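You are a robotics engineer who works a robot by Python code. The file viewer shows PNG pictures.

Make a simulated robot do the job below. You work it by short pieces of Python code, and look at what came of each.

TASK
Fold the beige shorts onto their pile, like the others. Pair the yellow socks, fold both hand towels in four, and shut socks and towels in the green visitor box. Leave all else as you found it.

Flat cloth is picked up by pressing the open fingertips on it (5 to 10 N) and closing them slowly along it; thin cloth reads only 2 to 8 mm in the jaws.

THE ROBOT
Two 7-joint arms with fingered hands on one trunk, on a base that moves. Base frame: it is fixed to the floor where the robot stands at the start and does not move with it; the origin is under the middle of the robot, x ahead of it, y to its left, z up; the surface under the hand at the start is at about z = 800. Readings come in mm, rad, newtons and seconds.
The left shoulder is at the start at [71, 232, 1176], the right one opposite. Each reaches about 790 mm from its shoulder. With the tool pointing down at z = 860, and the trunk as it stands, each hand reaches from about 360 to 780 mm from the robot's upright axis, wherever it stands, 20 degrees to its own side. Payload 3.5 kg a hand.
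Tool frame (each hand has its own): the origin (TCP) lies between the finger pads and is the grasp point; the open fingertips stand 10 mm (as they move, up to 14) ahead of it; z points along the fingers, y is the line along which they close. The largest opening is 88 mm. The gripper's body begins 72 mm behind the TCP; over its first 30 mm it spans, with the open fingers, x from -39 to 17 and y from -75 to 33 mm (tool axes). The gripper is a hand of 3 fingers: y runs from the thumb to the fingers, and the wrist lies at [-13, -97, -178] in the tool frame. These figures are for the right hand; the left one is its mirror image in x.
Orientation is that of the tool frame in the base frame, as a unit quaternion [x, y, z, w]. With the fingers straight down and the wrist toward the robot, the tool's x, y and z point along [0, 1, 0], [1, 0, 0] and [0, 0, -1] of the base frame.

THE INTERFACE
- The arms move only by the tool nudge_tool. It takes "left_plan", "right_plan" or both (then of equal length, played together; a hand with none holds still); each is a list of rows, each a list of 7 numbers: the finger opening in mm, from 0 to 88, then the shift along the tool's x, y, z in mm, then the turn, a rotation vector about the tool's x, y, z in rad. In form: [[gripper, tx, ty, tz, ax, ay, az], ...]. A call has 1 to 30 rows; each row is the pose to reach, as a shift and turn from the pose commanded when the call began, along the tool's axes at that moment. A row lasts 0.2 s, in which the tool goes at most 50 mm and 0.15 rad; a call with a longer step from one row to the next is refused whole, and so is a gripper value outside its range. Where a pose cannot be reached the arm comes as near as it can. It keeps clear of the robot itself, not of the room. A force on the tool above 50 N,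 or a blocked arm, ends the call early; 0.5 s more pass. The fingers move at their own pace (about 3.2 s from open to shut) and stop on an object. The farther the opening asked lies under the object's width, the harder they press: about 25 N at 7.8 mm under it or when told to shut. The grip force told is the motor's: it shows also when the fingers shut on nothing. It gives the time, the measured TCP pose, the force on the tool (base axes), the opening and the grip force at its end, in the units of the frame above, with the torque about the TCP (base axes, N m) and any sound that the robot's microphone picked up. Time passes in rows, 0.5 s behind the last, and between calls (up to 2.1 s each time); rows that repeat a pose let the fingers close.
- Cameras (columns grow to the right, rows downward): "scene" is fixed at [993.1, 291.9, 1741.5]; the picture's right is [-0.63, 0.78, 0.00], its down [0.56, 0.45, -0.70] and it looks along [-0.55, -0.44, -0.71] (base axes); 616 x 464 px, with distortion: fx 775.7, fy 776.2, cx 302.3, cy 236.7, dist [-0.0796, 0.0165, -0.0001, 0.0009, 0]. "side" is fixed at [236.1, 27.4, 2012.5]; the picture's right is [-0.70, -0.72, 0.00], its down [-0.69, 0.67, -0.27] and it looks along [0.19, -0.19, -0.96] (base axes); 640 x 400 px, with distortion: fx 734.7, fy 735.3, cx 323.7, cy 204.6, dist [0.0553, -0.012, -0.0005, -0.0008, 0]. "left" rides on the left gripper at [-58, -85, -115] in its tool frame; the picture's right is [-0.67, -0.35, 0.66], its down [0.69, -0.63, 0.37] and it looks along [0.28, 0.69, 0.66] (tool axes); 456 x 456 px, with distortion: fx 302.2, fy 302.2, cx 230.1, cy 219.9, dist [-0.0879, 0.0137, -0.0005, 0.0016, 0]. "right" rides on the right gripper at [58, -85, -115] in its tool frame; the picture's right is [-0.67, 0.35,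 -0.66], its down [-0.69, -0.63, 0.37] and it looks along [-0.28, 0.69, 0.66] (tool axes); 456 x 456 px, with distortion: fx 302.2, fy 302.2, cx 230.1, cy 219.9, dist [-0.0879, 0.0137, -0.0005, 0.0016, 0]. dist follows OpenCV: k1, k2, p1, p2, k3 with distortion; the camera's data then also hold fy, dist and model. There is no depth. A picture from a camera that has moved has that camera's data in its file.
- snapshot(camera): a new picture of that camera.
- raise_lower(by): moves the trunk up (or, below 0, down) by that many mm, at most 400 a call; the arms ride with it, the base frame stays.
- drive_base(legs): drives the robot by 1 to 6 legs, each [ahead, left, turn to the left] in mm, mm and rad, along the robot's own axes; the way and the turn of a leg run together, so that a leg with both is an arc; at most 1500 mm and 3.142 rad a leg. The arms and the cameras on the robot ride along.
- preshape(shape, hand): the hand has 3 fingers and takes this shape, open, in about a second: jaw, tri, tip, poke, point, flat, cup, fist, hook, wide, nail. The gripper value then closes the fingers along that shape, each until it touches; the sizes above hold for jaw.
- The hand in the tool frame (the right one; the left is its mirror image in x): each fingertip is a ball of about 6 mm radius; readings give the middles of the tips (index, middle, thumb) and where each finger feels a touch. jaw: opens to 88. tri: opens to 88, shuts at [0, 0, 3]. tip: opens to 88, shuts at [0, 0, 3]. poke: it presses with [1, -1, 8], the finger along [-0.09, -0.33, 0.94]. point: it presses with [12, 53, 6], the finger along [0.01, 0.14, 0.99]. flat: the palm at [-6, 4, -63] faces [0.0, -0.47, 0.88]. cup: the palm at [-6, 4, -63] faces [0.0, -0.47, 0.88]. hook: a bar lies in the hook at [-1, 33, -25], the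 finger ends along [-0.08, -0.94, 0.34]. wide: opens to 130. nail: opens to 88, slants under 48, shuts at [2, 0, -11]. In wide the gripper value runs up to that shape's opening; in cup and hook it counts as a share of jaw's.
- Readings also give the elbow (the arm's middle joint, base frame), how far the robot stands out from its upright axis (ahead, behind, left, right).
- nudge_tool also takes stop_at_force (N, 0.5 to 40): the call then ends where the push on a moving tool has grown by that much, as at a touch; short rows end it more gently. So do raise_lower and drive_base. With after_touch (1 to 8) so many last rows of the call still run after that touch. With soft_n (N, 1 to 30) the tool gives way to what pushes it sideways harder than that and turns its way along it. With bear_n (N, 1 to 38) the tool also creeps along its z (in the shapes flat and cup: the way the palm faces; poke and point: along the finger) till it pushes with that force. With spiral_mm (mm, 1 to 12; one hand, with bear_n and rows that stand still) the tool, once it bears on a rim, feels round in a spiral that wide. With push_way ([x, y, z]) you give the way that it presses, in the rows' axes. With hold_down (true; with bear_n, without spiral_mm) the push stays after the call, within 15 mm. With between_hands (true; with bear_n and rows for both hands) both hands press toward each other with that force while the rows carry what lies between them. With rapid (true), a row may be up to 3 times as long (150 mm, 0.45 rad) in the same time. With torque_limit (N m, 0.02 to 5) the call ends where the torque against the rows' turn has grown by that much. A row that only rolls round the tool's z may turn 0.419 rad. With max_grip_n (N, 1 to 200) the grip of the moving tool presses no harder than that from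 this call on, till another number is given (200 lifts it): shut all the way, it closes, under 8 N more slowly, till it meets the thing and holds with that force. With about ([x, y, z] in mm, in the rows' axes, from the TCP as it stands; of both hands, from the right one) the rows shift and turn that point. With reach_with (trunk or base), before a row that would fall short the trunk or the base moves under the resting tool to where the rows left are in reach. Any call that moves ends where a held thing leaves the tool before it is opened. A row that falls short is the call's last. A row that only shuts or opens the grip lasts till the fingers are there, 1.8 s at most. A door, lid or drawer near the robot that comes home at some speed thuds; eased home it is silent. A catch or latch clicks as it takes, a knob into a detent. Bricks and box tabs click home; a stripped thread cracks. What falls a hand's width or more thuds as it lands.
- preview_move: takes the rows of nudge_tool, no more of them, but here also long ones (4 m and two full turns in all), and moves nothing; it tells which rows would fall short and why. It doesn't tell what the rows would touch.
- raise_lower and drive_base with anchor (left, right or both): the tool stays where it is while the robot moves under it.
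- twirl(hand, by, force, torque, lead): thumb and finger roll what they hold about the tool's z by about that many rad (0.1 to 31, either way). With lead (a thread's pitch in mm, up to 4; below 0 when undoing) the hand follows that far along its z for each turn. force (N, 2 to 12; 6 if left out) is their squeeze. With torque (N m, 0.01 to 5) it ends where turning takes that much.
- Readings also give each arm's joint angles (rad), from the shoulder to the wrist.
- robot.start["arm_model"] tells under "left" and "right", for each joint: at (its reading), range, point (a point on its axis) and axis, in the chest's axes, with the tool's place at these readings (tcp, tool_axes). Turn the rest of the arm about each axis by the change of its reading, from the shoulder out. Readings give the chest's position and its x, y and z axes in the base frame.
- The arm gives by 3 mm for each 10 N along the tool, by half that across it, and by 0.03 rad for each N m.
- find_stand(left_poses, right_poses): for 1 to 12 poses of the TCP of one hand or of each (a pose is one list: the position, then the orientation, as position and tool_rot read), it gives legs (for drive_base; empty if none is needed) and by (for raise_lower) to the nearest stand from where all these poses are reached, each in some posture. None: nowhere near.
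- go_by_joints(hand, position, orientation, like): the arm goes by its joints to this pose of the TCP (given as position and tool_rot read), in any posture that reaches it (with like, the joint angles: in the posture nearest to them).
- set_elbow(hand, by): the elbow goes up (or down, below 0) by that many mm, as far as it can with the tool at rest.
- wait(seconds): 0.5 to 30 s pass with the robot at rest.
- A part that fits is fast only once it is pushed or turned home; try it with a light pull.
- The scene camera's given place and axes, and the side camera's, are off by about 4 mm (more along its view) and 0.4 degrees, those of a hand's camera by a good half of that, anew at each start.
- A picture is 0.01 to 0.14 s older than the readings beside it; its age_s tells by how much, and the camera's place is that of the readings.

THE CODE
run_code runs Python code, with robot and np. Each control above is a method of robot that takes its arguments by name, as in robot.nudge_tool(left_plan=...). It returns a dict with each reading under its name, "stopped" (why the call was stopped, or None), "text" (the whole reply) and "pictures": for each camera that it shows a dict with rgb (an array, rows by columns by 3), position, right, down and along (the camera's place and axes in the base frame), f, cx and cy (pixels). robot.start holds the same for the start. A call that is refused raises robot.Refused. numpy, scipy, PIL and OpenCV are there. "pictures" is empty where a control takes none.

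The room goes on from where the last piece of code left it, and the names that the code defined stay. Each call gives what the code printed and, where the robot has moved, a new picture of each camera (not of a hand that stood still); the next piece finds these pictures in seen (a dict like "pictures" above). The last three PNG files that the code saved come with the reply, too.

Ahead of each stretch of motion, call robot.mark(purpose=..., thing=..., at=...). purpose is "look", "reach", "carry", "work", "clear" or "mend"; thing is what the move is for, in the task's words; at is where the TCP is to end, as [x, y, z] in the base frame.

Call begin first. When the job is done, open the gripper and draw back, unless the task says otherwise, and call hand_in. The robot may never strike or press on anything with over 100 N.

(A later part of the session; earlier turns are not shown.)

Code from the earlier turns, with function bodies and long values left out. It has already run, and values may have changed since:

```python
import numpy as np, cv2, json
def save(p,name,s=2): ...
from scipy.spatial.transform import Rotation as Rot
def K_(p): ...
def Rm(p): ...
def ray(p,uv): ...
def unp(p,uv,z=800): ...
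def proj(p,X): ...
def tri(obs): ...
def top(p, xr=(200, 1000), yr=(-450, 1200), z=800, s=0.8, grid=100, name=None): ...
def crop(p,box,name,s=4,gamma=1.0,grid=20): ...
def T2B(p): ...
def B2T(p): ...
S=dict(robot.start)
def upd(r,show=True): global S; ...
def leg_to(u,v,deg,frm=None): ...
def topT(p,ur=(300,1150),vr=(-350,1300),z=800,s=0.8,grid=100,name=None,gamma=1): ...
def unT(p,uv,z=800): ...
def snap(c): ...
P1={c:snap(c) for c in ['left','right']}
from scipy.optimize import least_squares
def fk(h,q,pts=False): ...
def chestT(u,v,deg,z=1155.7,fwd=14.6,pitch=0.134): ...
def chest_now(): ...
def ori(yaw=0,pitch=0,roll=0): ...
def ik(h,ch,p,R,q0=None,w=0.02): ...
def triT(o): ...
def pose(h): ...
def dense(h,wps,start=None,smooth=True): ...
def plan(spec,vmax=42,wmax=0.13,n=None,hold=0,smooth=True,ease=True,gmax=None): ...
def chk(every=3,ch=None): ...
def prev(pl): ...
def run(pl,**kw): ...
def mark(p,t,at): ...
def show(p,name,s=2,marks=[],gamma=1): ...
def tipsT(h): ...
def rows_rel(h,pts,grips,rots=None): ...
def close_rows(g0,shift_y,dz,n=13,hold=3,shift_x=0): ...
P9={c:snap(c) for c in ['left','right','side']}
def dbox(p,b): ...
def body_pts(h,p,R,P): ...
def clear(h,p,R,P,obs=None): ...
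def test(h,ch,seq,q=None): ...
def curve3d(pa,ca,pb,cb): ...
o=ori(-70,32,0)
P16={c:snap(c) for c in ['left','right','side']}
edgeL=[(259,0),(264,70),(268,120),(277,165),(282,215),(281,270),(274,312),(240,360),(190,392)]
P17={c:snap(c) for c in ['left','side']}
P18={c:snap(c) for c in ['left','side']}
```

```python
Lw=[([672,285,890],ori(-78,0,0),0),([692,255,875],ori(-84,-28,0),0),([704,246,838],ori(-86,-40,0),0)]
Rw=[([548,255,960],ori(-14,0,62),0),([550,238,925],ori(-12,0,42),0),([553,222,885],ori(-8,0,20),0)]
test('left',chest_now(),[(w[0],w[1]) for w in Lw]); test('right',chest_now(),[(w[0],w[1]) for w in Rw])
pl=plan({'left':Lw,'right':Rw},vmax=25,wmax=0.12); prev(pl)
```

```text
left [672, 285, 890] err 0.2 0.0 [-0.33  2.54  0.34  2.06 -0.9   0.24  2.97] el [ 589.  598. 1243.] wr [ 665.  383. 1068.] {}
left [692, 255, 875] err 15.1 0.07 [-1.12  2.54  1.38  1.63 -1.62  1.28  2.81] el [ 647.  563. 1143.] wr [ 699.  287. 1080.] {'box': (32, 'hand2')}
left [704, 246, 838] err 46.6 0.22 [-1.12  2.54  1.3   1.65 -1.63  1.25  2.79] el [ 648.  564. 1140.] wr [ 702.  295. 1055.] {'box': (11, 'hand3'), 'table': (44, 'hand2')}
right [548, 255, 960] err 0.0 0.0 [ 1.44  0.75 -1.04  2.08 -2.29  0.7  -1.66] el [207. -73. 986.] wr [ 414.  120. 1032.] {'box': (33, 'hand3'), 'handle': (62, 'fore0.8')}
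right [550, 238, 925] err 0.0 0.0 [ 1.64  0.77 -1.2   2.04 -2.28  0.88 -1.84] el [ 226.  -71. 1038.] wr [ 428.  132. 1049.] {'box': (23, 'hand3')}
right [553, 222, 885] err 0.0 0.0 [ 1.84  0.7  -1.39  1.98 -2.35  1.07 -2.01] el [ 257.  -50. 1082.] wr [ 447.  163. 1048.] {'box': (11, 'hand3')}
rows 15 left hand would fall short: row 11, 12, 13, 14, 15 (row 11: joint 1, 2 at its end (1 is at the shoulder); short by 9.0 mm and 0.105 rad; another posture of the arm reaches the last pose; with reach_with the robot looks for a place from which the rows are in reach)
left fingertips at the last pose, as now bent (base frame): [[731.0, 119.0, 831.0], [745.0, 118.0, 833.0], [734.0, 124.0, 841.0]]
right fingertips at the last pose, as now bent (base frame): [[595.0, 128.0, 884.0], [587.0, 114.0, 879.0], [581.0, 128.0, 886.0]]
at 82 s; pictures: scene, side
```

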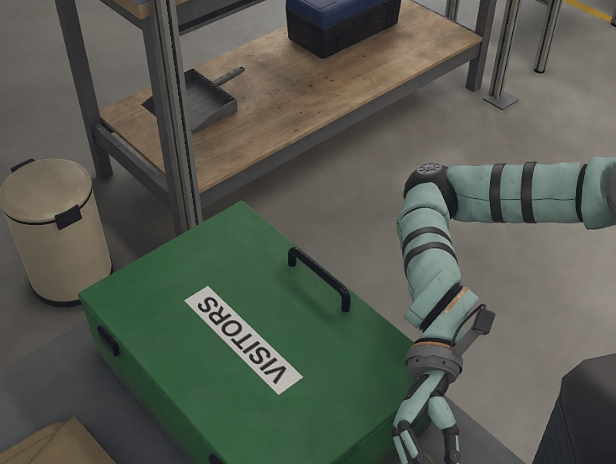

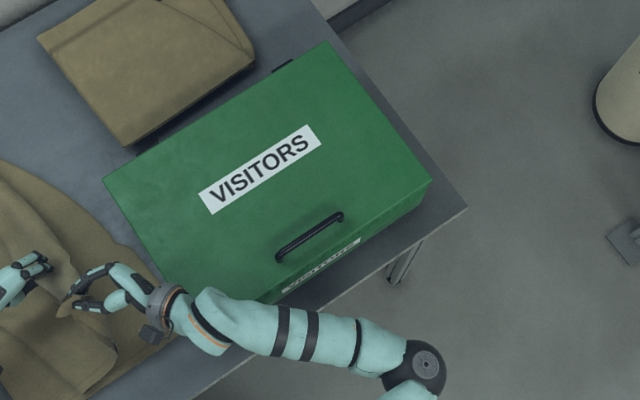

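```python
r=upd(robot.set_elbow(hand='left',by=-150)); print(S['left_joint angles'])
test('left',chest_now(),[(w[0],w[1]) for w in Lw])
pl=plan({'left':Lw,'right':Rw},vmax=25,wmax=0.12); prev(pl)
```

```text
t 82.8 stopped None
  left T [654.7 305.4 863.6] F [-0.6 -0.9  1.5] w 4.8 g 25.4 elb [ 612.  710. 1135.]
  right T [547.6 264.3 977.6] F [-0.2  2.4 -0.6] w 3.7 g 24.4 elb [201. -67. 956.]
  base T [140.9 444.4] -41.4 trunk [-133.0, 321.0] chest [ 184.  407. 1048.] pitch -0.2711
   ['left hand out of reach, approached as far as the arm can: row 1']
[-1.056, 2.051, 0.843, 2.358, -0.375, -0.593, 2.337]
left [672, 285, 890] err 0.0 0.0 [-1.07  2.23  1.28  2.02  1.8  -0.74  0.51] el [ 632.  656. 1149.] wr [ 664.  382. 1068.] {}
left [692, 255, 875] err 15.5 0.08 [-1.12  2.54  1.38  1.63  2.23 -1.28  0.38] el [ 647.  564. 1143.] wr [ 698.  288. 1080.] {'box': (32, 'hand2')}
left [704, 246, 838] err 47.1 0.23 [-1.12  2.54  1.29  1.65  2.2  -1.25  0.34] el [ 647.  564. 1141.] wr [ 701.  296. 1055.] {'box': (11, 'hand3'), 'table': (44, 'hand2')}
rows 15 left hand would fall short: row 11, 12, 13, 14, 15 (row 11: joint 1, 2 at its end (1 is at the shoulder); short by 10.0 mm and 0.105 rad; another posture of the arm reaches the last pose; with reach_with the robot looks for a place from which the rows are in reach)
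left fingertips at the last pose, as now bent (base frame): [[731.0, 118.0, 831.0], [744.0, 117.0, 832.0], [735.0, 124.0, 839.0]]
right fingertips at the last pose, as now bent (base frame): [[595.0, 128.0, 884.0], [587.0, 113.0, 879.0], [581.0, 128.0, 885.0]]
at 83 s; pictures: scene, side
```

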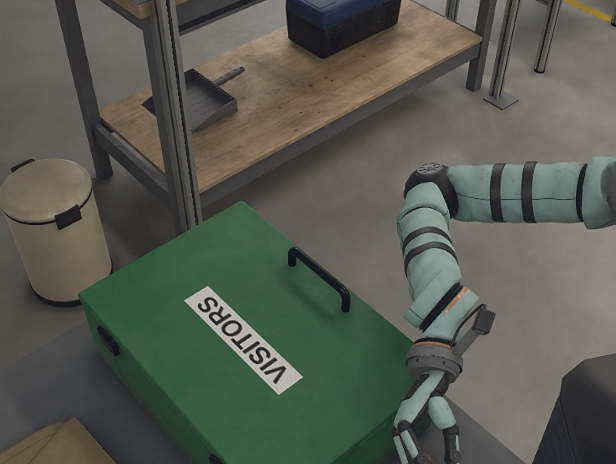

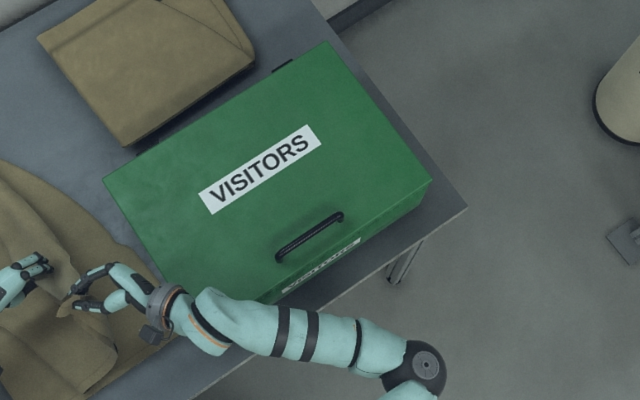

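```python
c1=chest_now(); c2=(c1[0]+[0,-100,0],c1[1])
q=test('left',(c1[0]+[0,-50,0],c1[1]),[pose('left')]); q=test('left',c2,[pose('left')]+[(w[0],w[1]) for w in Lw],q)
test('right',c2,[pose('right')]+[(w[0],w[1]) for w in Rw]);
```

```text
left [654.67314594 305.38783863 863.6       ] err 0.0 0.0 [-1.08  1.84  0.81  2.4  -0.56 -0.44  2.31] el [ 581.  714. 1122.] wr [606. 475. 963.] {}
left [654.67314594 305.38783863 863.6       ] err 0.0 0.0 [-1.01  1.58  0.75  2.41 -0.78 -0.2   2.27] el [ 529.  717. 1098.] wr [606. 475. 963.] {}
left [672, 285, 890] err 0.6 0.01 [-0.98  1.87  1.16  2.19 -1.62  0.79  2.97] el [ 588.  652. 1133.] wr [ 666.  383. 1068.] {}
left [692, 255, 875] err 0.0 0.0 [-0.93  2.34  1.11  1.82 -1.55  1.26  2.73] el [ 634.  523. 1165.] wr [ 704.  258. 1078.] {'box': (32, 'hand2')}
left [704, 246, 838] err 0.0 0.0 [-1.12  2.54  1.21  1.61 -1.65  1.44  2.63] el [ 648.  465. 1140.] wr [ 719.  207. 1037.] {'box': (11, 'hand3'), 'table': (44, 'hand2')}
right [547.61042919 264.26467384 977.6       ] err 0.0 0.0 [ 1.34  0.4  -1.    2.11 -2.77  0.9  -1.39] el [ 263. -105.  921.] wr [ 411.  121. 1020.] {'box': (23, 'fore0.8'), 'handle': (40, 'fore0.6')}
right [548, 255, 960] err 0.0 0.0 [ 1.45  0.45 -1.05  2.1  -2.71  0.98 -1.46] el [ 271. -117.  956.] wr [ 415.  120. 1032.] {'box': (33, 'hand3'), 'handle': (38, 'fore0.6')}
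right [550, 238, 925] err 0.0 0.0 [ 1.67  0.48 -1.19  2.05 -2.6   1.13 -1.64] el [ 291. -118. 1019.] wr [ 428.  132. 1049.] {'box': (23, 'hand3'), 'handle': (46, 'fore0.6')}
right [553, 222, 885] err 0.0 0.0 [ 1.87  0.42 -1.36  1.95 -2.54  1.27 -1.85] el [ 316.  -91. 1072.] wr [ 447.  163. 1048.] {'box': (11, 'hand3'), 'handle': (61, 'fore0.6')}
at 83 s; pictures: none, as the robot has not moved
```

```python
mark('mend','beige shorts',[655,305,863])
r=upd(robot.drive_base(legs=[leg_to(140,344,-41.4)],anchor='both')); print(S['left_joint angles'],S['right_joint angles'])
test('left',chest_now(),[(w[0],w[1]) for w in Lw])
pl=plan({'left':Lw,'right':Rw},vmax=25,wmax=0.12); prev(pl)
```

```text
t 85.7 stopped None
  left T [654.6 305.1 863.8] F [-0.9 -0.3  0.7] w 4.7 g 25.2 elb [ 522.  718. 1097.]
  right T [547.1 264.  977.4] F [ 0.7  1.9 -1. ] w 3.7 g 25.1 elb [ 262. -107.  924.]
  base T [141.3 341.6] -41.4 trunk [-133.0, 321.0] chest [ 183.  307. 1048.] pitch -0.2703
[-1.014, 1.56, 0.756, 2.416, -0.785, -0.171, 2.26] [1.354, 0.398, -1.002, 2.11, -2.775, 0.901, -1.375]
left [672, 285, 890] err 0.4 0.0 [-0.9   1.87  1.08  2.19 -1.62  0.79  2.97] el [ 587.  652. 1131.] wr [ 665.  383. 1068.] {}
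left [692, 255, 875] err 0.0 0.0 [-0.88  2.35  1.04  1.81 -1.51  1.23  2.73] el [ 632.  521. 1170.] wr [ 704.  258. 1078.] {'box': (32, 'hand2')}
left [704, 246, 838] err 0.0 0.0 [-1.11  2.54  1.19  1.61 -1.64  1.44  2.62] el [ 646.  464. 1141.] wr [ 720.  207. 1037.] {'box': (11, 'hand3'), 'table': (44, 'hand2')}
rows 15 every row is in reach
left fingertips at the last pose, as now bent (base frame): [[731.0, 118.0, 831.0], [744.0, 117.0, 832.0], [734.0, 124.0, 839.0]]
right fingertips at the last pose, as now bent (base frame): [[595.0, 128.0, 883.0], [587.0, 113.0, 878.0], [581.0, 128.0, 885.0]]
at 86 s; pictures: scene, side
```

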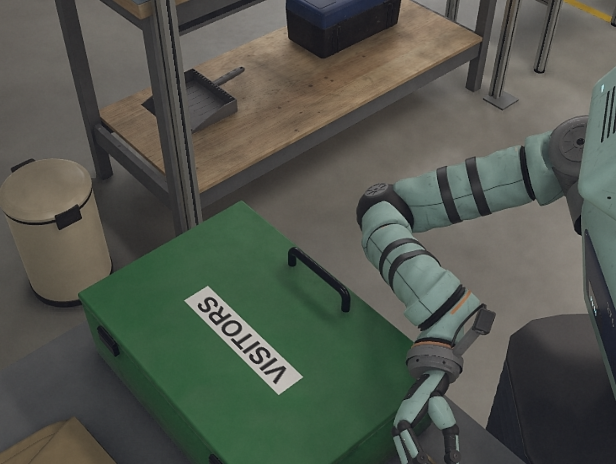

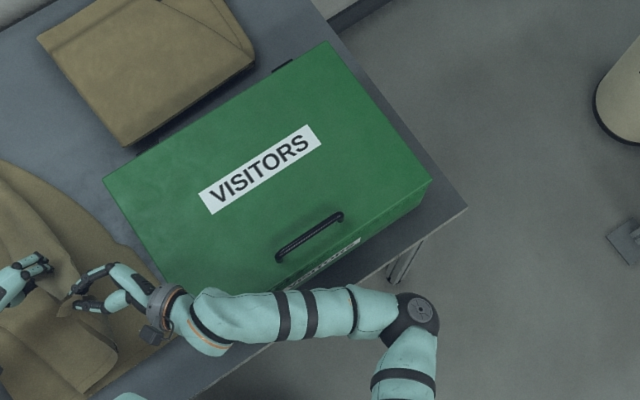

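```python
def selfmotion(h,ch,p,R,q,j,vals):
    out=[]
    for v in vals:
        q0=q.copy(); q0[j]=v
        cp,cR=ch; pl_=cR.T@(np.asarray(p,float)-cp); Rl=cR.T@R
        def f(x):
            a,b=fk(h,x); return np.r_[(a-pl_)/10,Rot.from_matrix(b@Rl.T).as_rotvec()*20,20*(x[j]-v)]
        q=least_squares(f,q0).x; a,b,P=fk(h,q,True); out.append(q); print(q.round(2),round(np.linalg.norm(a-pl_),1),(P[3]@cR.T+cp).round())
    return out
qs=selfmotion('left',chest_now(),*pose('left'),np.array(S['left_joint angles']),0,np.arange(-0.9,0.5,0.15))
test('left',chest_now(),[([663,295,877],ori(-74,16,0))]+[(w[0],w[1]) for w in Lw],qs[5]);
```

```text
[-0.9   1.53  0.67  2.41 -0.46 -0.14  1.9 ] 0.0 [ 523.  723. 1081.]
[-0.75  1.44  0.59  2.42  0.49 -0.14  0.92] 0.0 [ 513.  732. 1052.]
[-0.6   1.31  0.53  2.43  1.13 -0.27  0.3 ] 0.0 [ 499.  737. 1011.]
[-0.45  1.14  0.5   2.44  1.37 -0.5   0.1 ] 0.0 [482. 734. 956.]
[-0.3   0.92  0.51  2.45  1.5  -0.79  0.03] 0.0 [461. 712. 890.]
[-0.15  0.68  0.56  2.46  1.6  -1.12  0.03] 0.0 [443. 667. 826.]
[ 0.    0.45  0.64  2.47  1.68 -1.46  0.05] 0.0 [430. 606. 778.]
[ 0.15  0.26  0.74  2.48  1.76 -1.78  0.09] 0.0 [425. 540. 750.]
[ 0.3   0.11  0.86  2.48  1.86 -2.08  0.16] 0.0 [426. 477. 740.]
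[ 0.45 -0.01  0.98  2.49  1.99 -2.38  0.26] 0.0 [431. 421. 743.]
left [663, 295, 877] err 0.0 0.0 [-0.02  1.07  0.49  2.39  1.69 -1.29  0.36] el [536. 678. 904.] wr [ 636.  435. 1021.] {'table': (49, 'upper1.0')}
left [672, 285, 890] err 0.0 0.0 [ 0.22  1.42  0.26  2.26  1.91 -1.41  0.49] el [603. 653. 994.] wr [ 664.  382. 1068.] {}
left [692, 255, 875] err 0.0 0.0 [ 1.02  1.28 -0.47  1.95  2.2  -2.09  0.79] el [ 670.  533. 1000.] wr [ 704.  258. 1078.] {'box': (32, 'hand2')}
left [704, 246, 838] err 0.0 0.0 [ 1.15  1.15 -0.7   1.78  2.23 -2.27  0.84] el [678. 487. 990.] wr [ 719.  207. 1037.] {'box': (11, 'hand3'), 'table': (44, 'hand2')}
at 86 s; pictures: none, as the robot has not moved
```

```python
r=upd(robot.set_elbow(hand='left',by=-120)); print(S['left_joint angles'])
test('left',chest_now(),[([663,295,877],ori(-74,16,0))]+[(w[0],w[1]) for w in Lw])
pl=plan({'left':Lw,'right':Rw},vmax=25,wmax=0.12); t=robot.preview_move(**pl)['text']; print(t)
if t.startswith('every row') and S['left_joint angles'][0]>-0.7:
    mark('mend','beige shorts',[704,246,838])
    r=run(pl); print(S['left_joint angles'])
    P19={c:snap(c) for c in ['left','right','side']}
    show(P19['right'],'h_right.png',2,gamma=0.8); show(P19['left'],'h_left.png',2,gamma=0.8)
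    topT(P19['side'],name='t_side.png',ur=(300,1100),vr=(-350,600),s=1.2,z=810,gamma=0.8)
```

```text
t 87.9 stopped None
  left T [654.9 304.4 864.1] F [-1.  -0.1  0.3] w 3.9 g 25.4 elb [489. 737. 993.]
  right T [547.9 263.1 977.1] F [-1.6  3.6 -0.3] w 3.7 g 25.1 elb [ 262. -107.  924.]
  base T [141.3 341.7] -41.4 trunk [-133.0, 321.0] chest [ 184.  307. 1048.] pitch -0.272
[-0.559, 1.244, 0.536, 2.443, 1.276, -0.354, 0.173]
left [663, 295, 877] err 0.0 0.0 [-0.55  1.55  0.67  2.36  1.57 -0.6   0.3 ] el [ 550.  707. 1060.] wr [ 636.  435. 1021.] {}
left [672, 285, 890] err 0.0 0.0 [-0.5   1.84  0.73  2.22  1.93 -0.84  0.28] el [ 590.  655. 1119.] wr [ 664.  382. 1068.] {}
left [692, 255, 875] err 0.0 0.0 [-0.7   2.4   0.81  1.83  2.38 -1.13  0.19] el [ 624.  510. 1191.] wr [ 704.  258. 1077.] {'box': (32, 'hand2')}
left [704, 246, 838] err 0.0 0.0 [-1.09  2.54  1.17  1.61  2.33 -1.43  0.31] el [ 646.  464. 1142.] wr [ 719.  207. 1036.] {'box': (11, 'hand3'), 'table': (44, 'hand2')}
every row is in reach
left fingertips at the last pose, as now bent (base frame): [[731.0, 119.0, 830.0], [744.0, 118.0, 831.0], [734.0, 124.0, 839.0]]
right fingertips at the last pose, as now bent (base frame): [[594.0, 129.0, 884.0], [586.0, 114.0, 879.0], [581.0, 129.0, 885.0]]
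t 91.8 stopped None
  left T [703.2 245.3 837.3] F [-4.7 -1.8  0.8] w 1.2 g 24.9 elb [ 637.  457. 1160.]
  right T [553.7 222.2 884.9] F [ 3.7  1.9 -1. ] w 3.7 g 25.0 elb [ 315.  -90. 1082.]
  base T [141.3 341.7] -41.4 trunk [-133.0, 321.0] chest [ 184.  305. 1047.] pitch -0.2737
   ["left joints allow a turn about the tool's z of: [0.175, -0.698]", "right joints allow a turn about the tool's z of: [1.396, -0.873]"]
[-0.972, 2.552, 1.018, 1.637, 2.382, -1.349, 0.26]
at 92 s; pictures: scene, right, left, side, h_right.png, h_left.png, t_side.png
```

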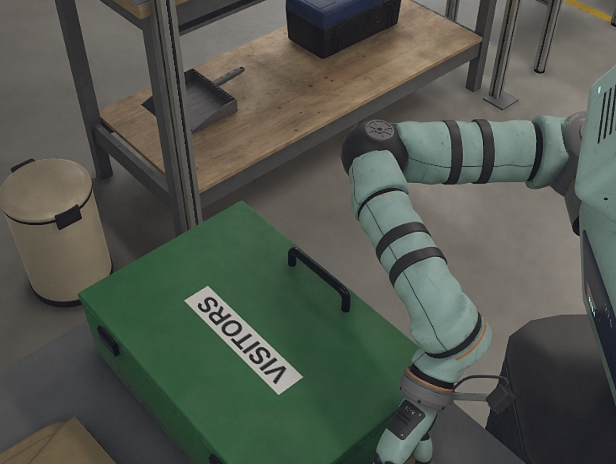

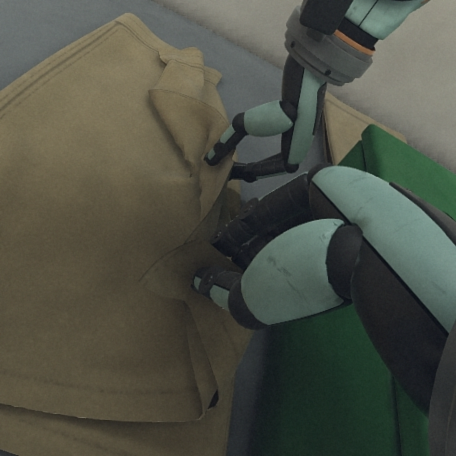

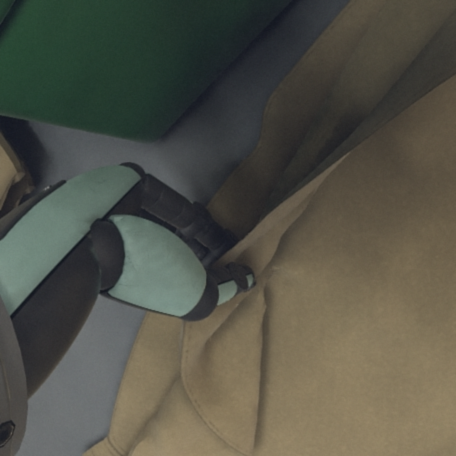

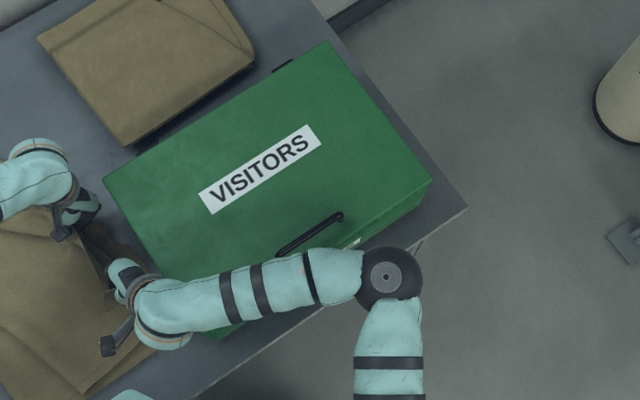

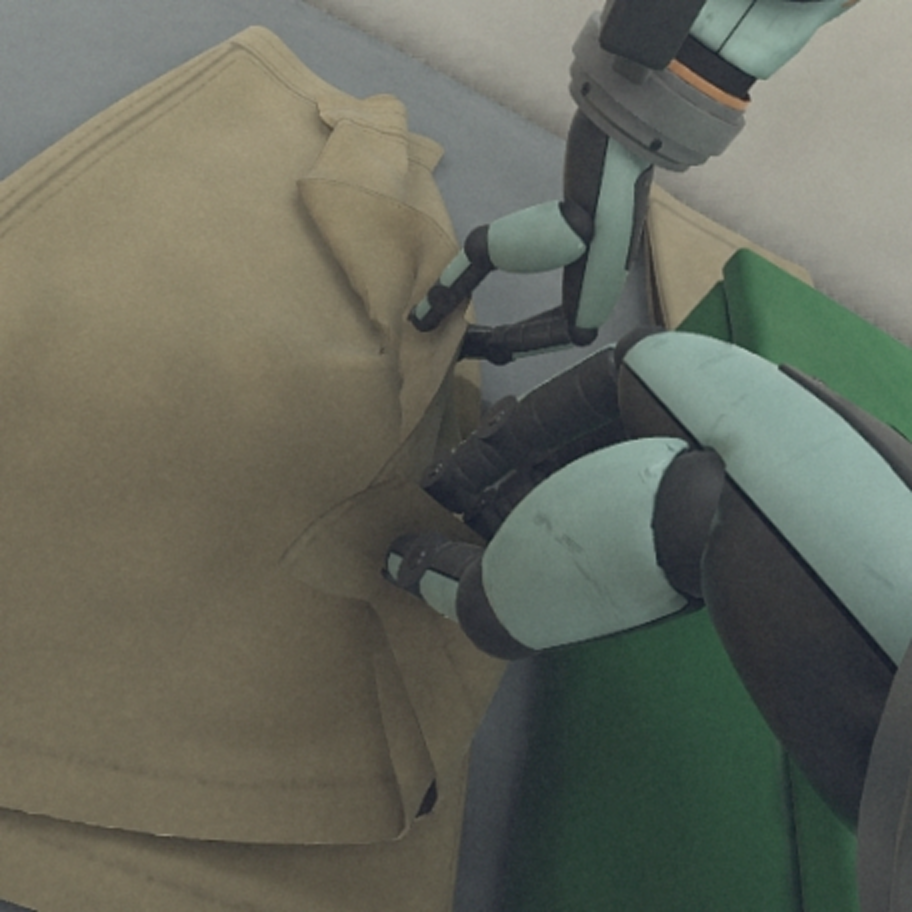

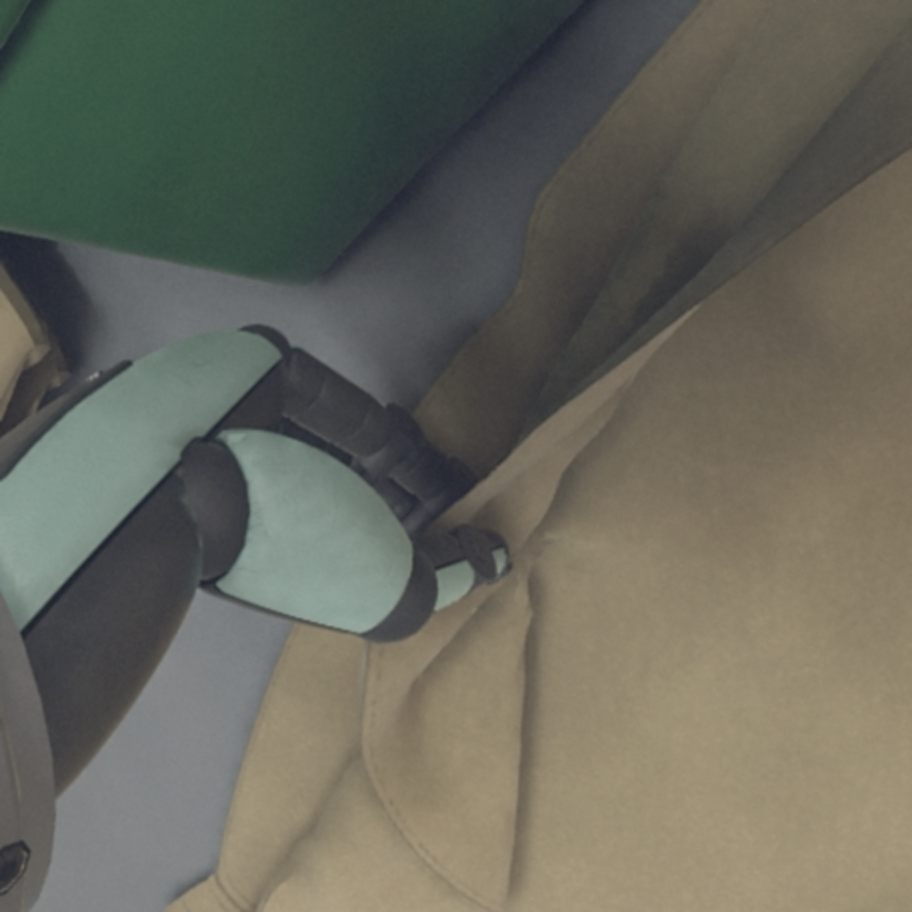

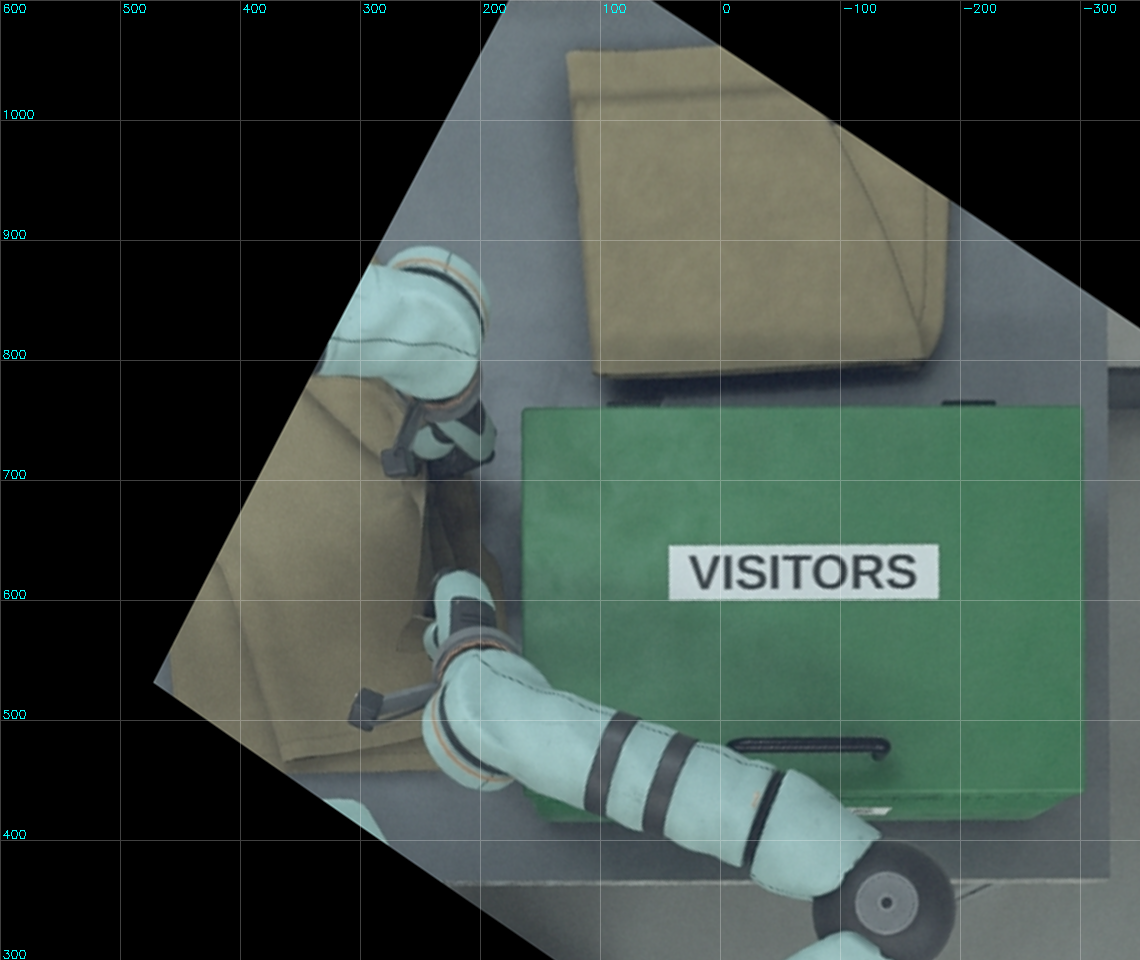

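```python
Lw=[([706,241,833],ori(-86,-36,0),24),([742,208,834],ori(-84,-14,0),30),([765,215,900],ori(-80,0,0),40),([760,300,990],ori(-70,10,0),44)]
Rw=[([546,222,880],ori(-8,0,18),24),([530,222,880],ori(-8,0,14),48),([520,235,930],ori(-8,0,5),56),([500,250,1010],ori(-8,0,0),64)]
test('left',chest_now(),[(w[0],w[1]) for w in Lw]); test('right',chest_now(),[(w[0],w[1]) for w in Rw])
pl=plan({'left':Lw,'right':Rw},vmax=35,wmax=0.12,gmax=5.5); t=robot.preview_move(**pl)['text']; print(len(pl['left_plan']),t)
```

```text
left [706, 241, 833] err 0.0 0.0 [-1.    2.53  1.04  1.64  2.34 -1.27  0.22] el [ 643.  465. 1155.] wr [ 720.  216. 1034.] {'box': (11, 'hand3'), 'table': (42, 'hand2')}
left [742, 208, 834] err 0.0 0.0 [-1.11  2.4   1.14  1.63  2.25 -0.88 -0.03] el [ 646.  505. 1139.] wr [ 749.  260. 1030.] {'box': (27, 'hand2'), 'table': (61, 'hand2')}
left [765, 215, 900] err 0.0 0.0 [-1.07  2.2   1.22  1.69  2.29 -0.79 -0.12] el [ 632.  560. 1145.] wr [ 761.  313. 1078.] {'box': (60, 'hand2')}
left [760, 300, 990] err 0.0 0.0 [-0.99  1.8   1.39  1.92  2.23 -0.92  0.07] el [ 575.  665. 1132.] wr [ 729.  423. 1148.] {}
right [546, 222, 880] err 0.0 0.0 [ 1.93  0.42 -1.4   1.97 -2.53  1.28 -1.81] el [ 318.  -88. 1085.] wr [ 441.  169. 1045.] {'box': (11, 'hand3'), 'handle': (67, 'fore0.6')}
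right [530, 222, 880] err 0.0 0.0 [ 1.98  0.41 -1.43  2.02 -2.55  1.35 -1.8 ] el [ 320.  -82. 1100.] wr [ 426.  181. 1050.] {'box': (17, 'hand3')}
right [520, 235, 930] err 0.0 0.0 [ 2.19  0.37 -1.38  1.99 -2.4   1.51 -1.9 ] el [ 326.  -46. 1160.] wr [ 420.  221. 1106.] {'box': (61, 'hand1')}
right [500, 250, 1010] err 0.0 0.0 [ 2.39  0.39 -1.26  1.93 -2.21  1.65 -2.05] el [ 309.  -19. 1220.] wr [ 402.  251. 1188.] {}
17 every row is in reach
left fingertips at the last pose, as now bent (base frame): [[799.0, 158.0, 988.0], [810.0, 161.0, 989.0], [799.0, 168.0, 990.0]]
right fingertips at the last pose, as now bent (base frame): [[546.0, 165.0, 1006.0], [541.0, 150.0, 1006.0], [533.0, 166.0, 1010.0]]
at 92 s; pictures: scene, side
```

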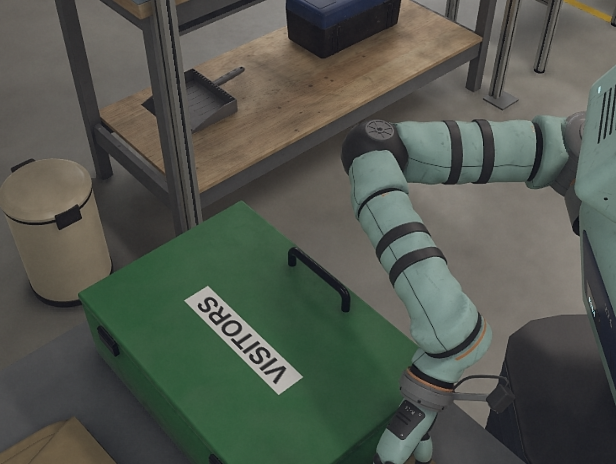

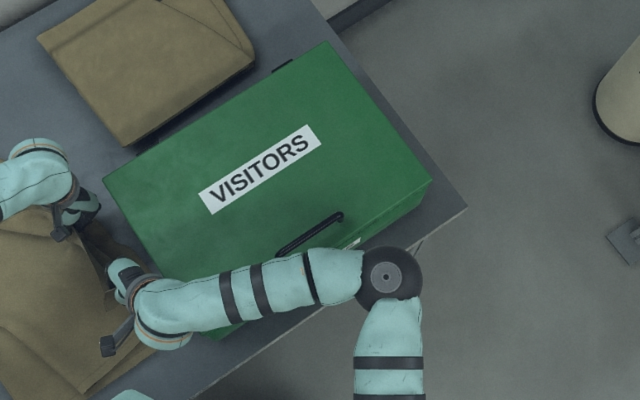

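```python
Lw[-1]=([800,380,980],ori(-42,0,0),44)
pl=plan({'left':Lw,'right':Rw},vmax=35,wmax=0.125,gmax=5.5); t=robot.preview_move(**pl)['text']; print(len(pl['left_plan']),t)
if t.startswith('every'):
    mark('clear','beige shorts',[800,380,980])
    r=run(pl); print(S['left_joint angles'])
    P20={c:snap(c) for c in ['left','right','side']}
    topT(P20['left'],name='t_left.png',ur=(400,1050),vr=(100,650),s=1.5,z=812,grid=50,gamma=0.9)
    topT(P20['right'],name='t_right.png',ur=(400,1050),vr=(100,650),s=1.5,z=812,grid=50,gamma=0.9)
    topT(P20['side'],name='t_side.png',ur=(400,1050),vr=(100,650),s=1.5,z=812,grid=50,gamma=0.8)
```

```text
19 every row is in reach
left fingertips at the last pose, as now bent (base frame): [[856.0, 230.0, 977.0], [865.0, 238.0, 978.0], [852.0, 239.0, 980.0]]
right fingertips at the last pose, as now bent (base frame): [[546.0, 165.0, 1006.0], [541.0, 150.0, 1006.0], [533.0, 166.0, 1010.0]]
t 96.1 stopped None
  left T [801.2 380.8 980.6] F [-0.4 -1.9 -1.4] w 43.0 g 0.1 elb [ 565.  682. 1107.]
  right T [ 498.9  250.7 1010.3] F [-0.4  1.8 -0.7] w 64.5 g 0.0 elb [ 305.  -18. 1224.]
  base T [141.3 341.7] -41.4 trunk [-133.0, 321.0] chest [ 184.  307. 1048.] pitch -0.2705
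   ["left joints allow a turn about the tool's z of: [0.873, -2.094]", "right joints allow a turn about the tool's z of: [0.698, -0.873]"]
[-0.627, 1.702, 1.117, 1.885, 1.995, -1.321, 0.693]
at 96 s; pictures: scene, right, left, side, t_left.png, t_right.png, t_side.png
```

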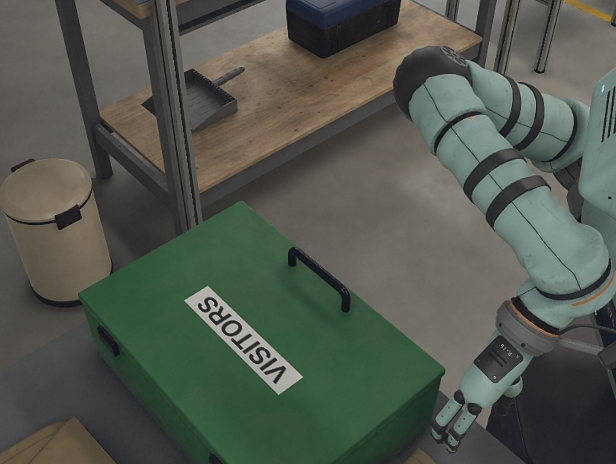

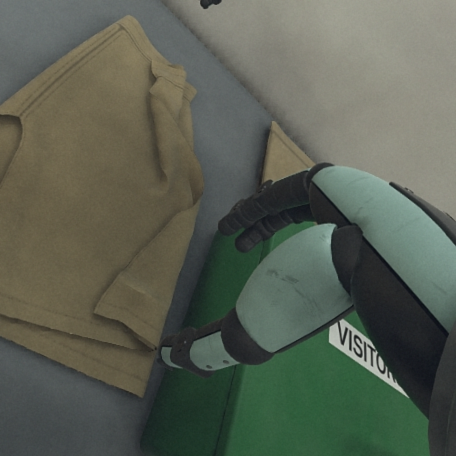

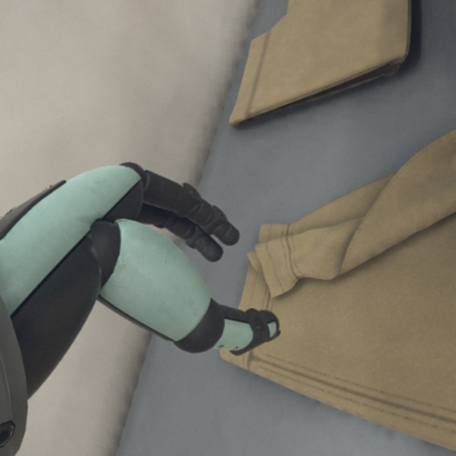

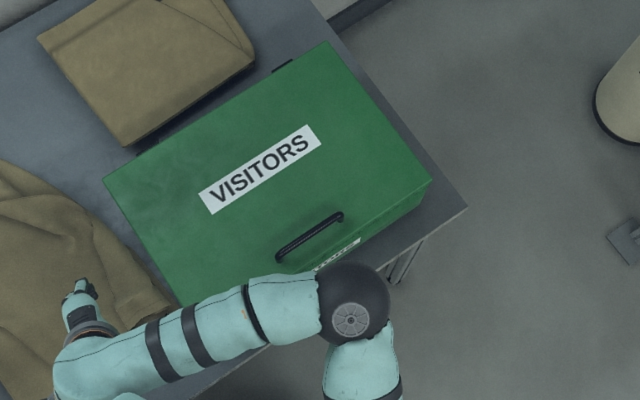

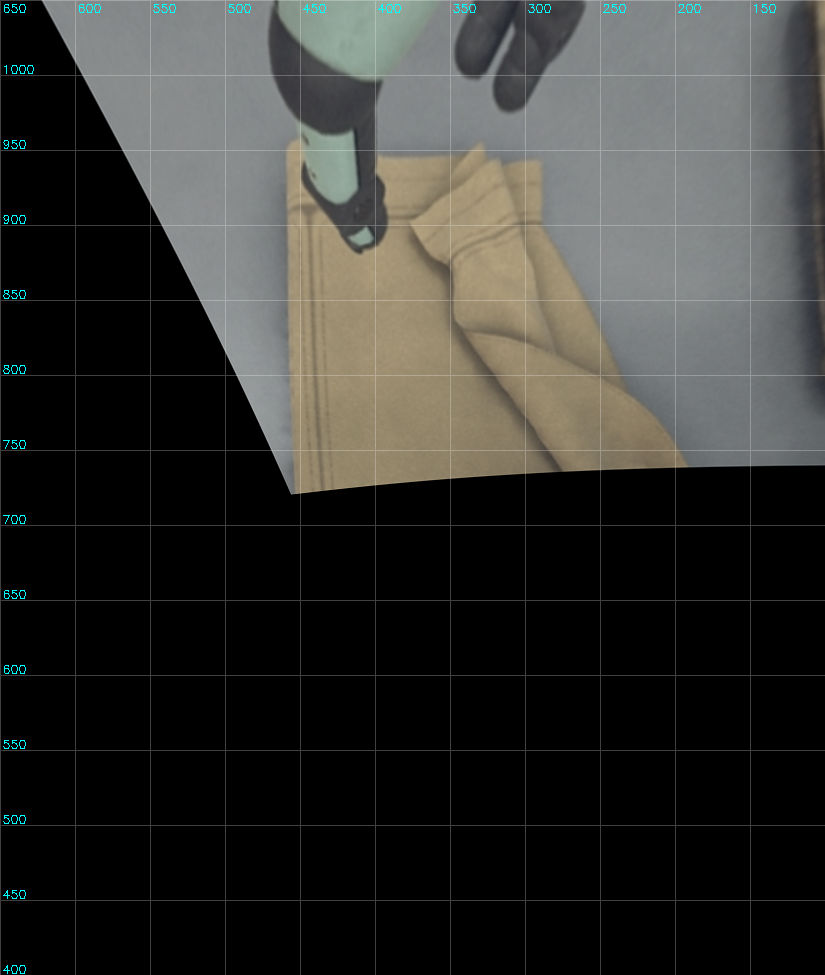

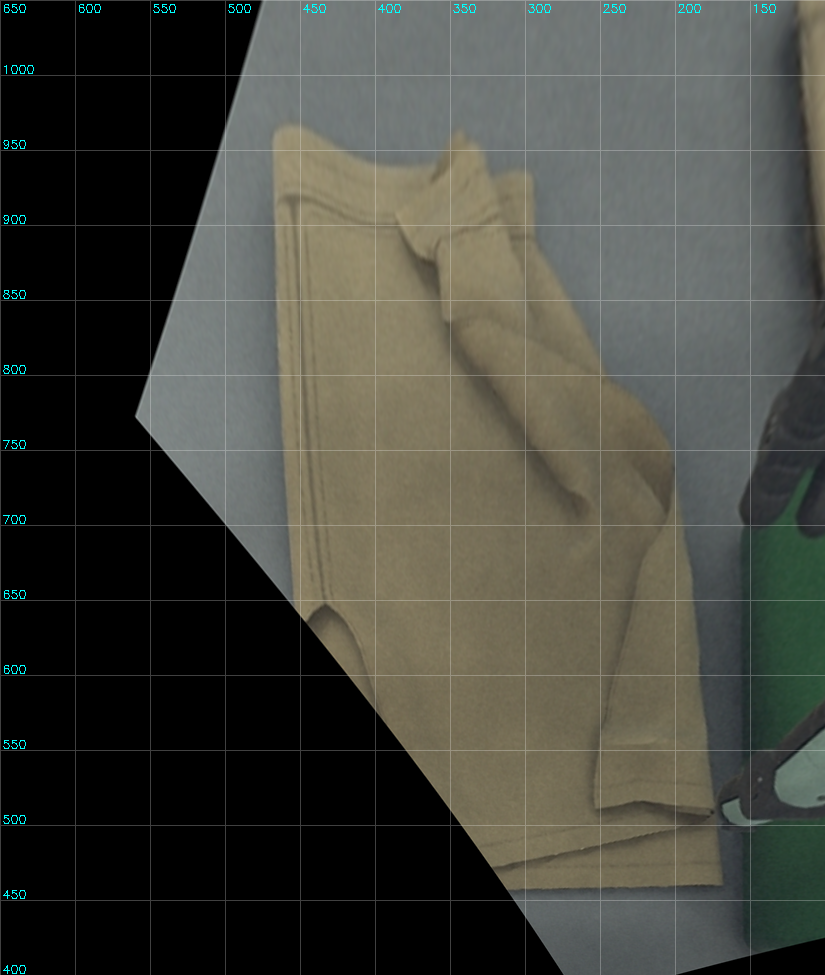

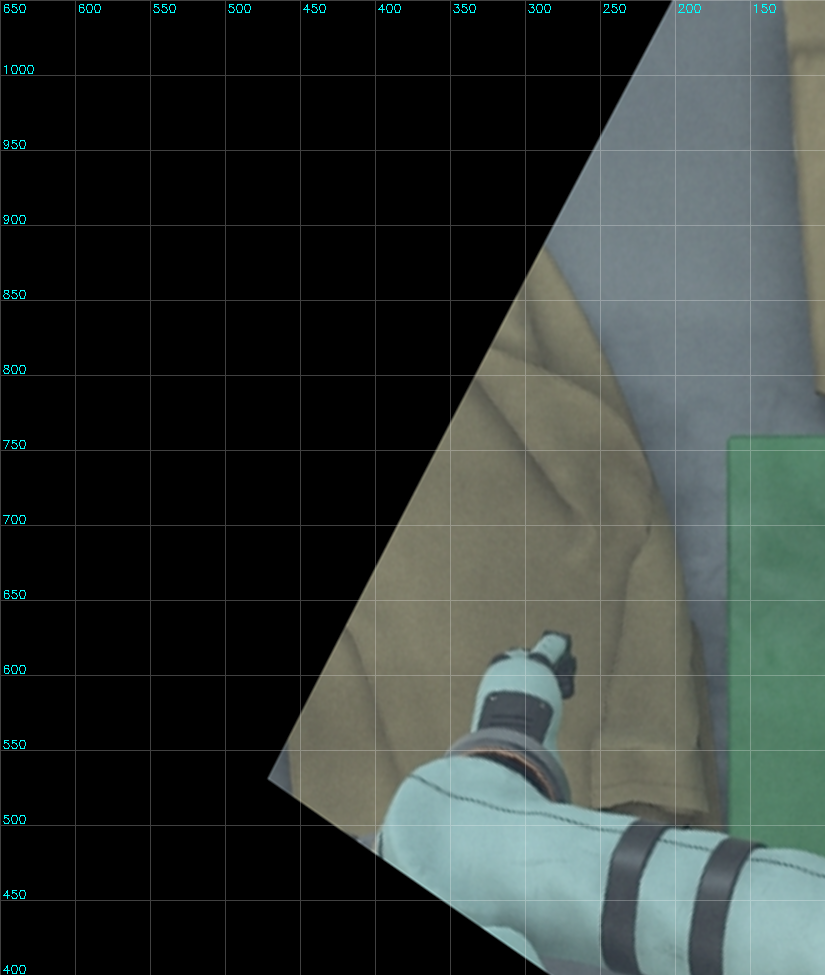

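```python
print('pole foot',unT(P1['side'] if 'side' in P1 else P9['side'],(625,243),0).round(),'leg',unT(P9['side'],(394,283),0).round())
mark('reach','beige shorts',[688,435,850])
r=upd(robot.drive_base(legs=[leg_to(148,335,0)]))
P21={c:snap(c) for c in ['left','right','side','scene']}
topT(P21['left'],name='t_left.png',ur=(350,1150),vr=(200,1400),s=1,z=810)
topT(P21['side'],name='t_side.png',ur=(200,1050),vr=(-100,650),s=1.2,z=812,grid=50,gamma=0.8)
```

```text
pole foot [ 133. -882.    0.] leg [ 401. -286.    0.]
t 98.5 stopped None
  left T [616.9 800.1 980.3] F [-0.6 -0.9 -0.6] w 43.1 g 0.1 elb [ 240.  870. 1108.]
  right T [ 476.2  502.5 1010.2] F [-1.5  1.6  0.3] w 64.5 g 0.0 elb [ 509.  173. 1224.]
  base T [151.6 337.6] -0.2 trunk [-134.0, 321.0] chest [ 202.  336. 1048.] pitch -0.2706
at 99 s; pictures: scene, right, left, side, t_left.png, t_side.png
```

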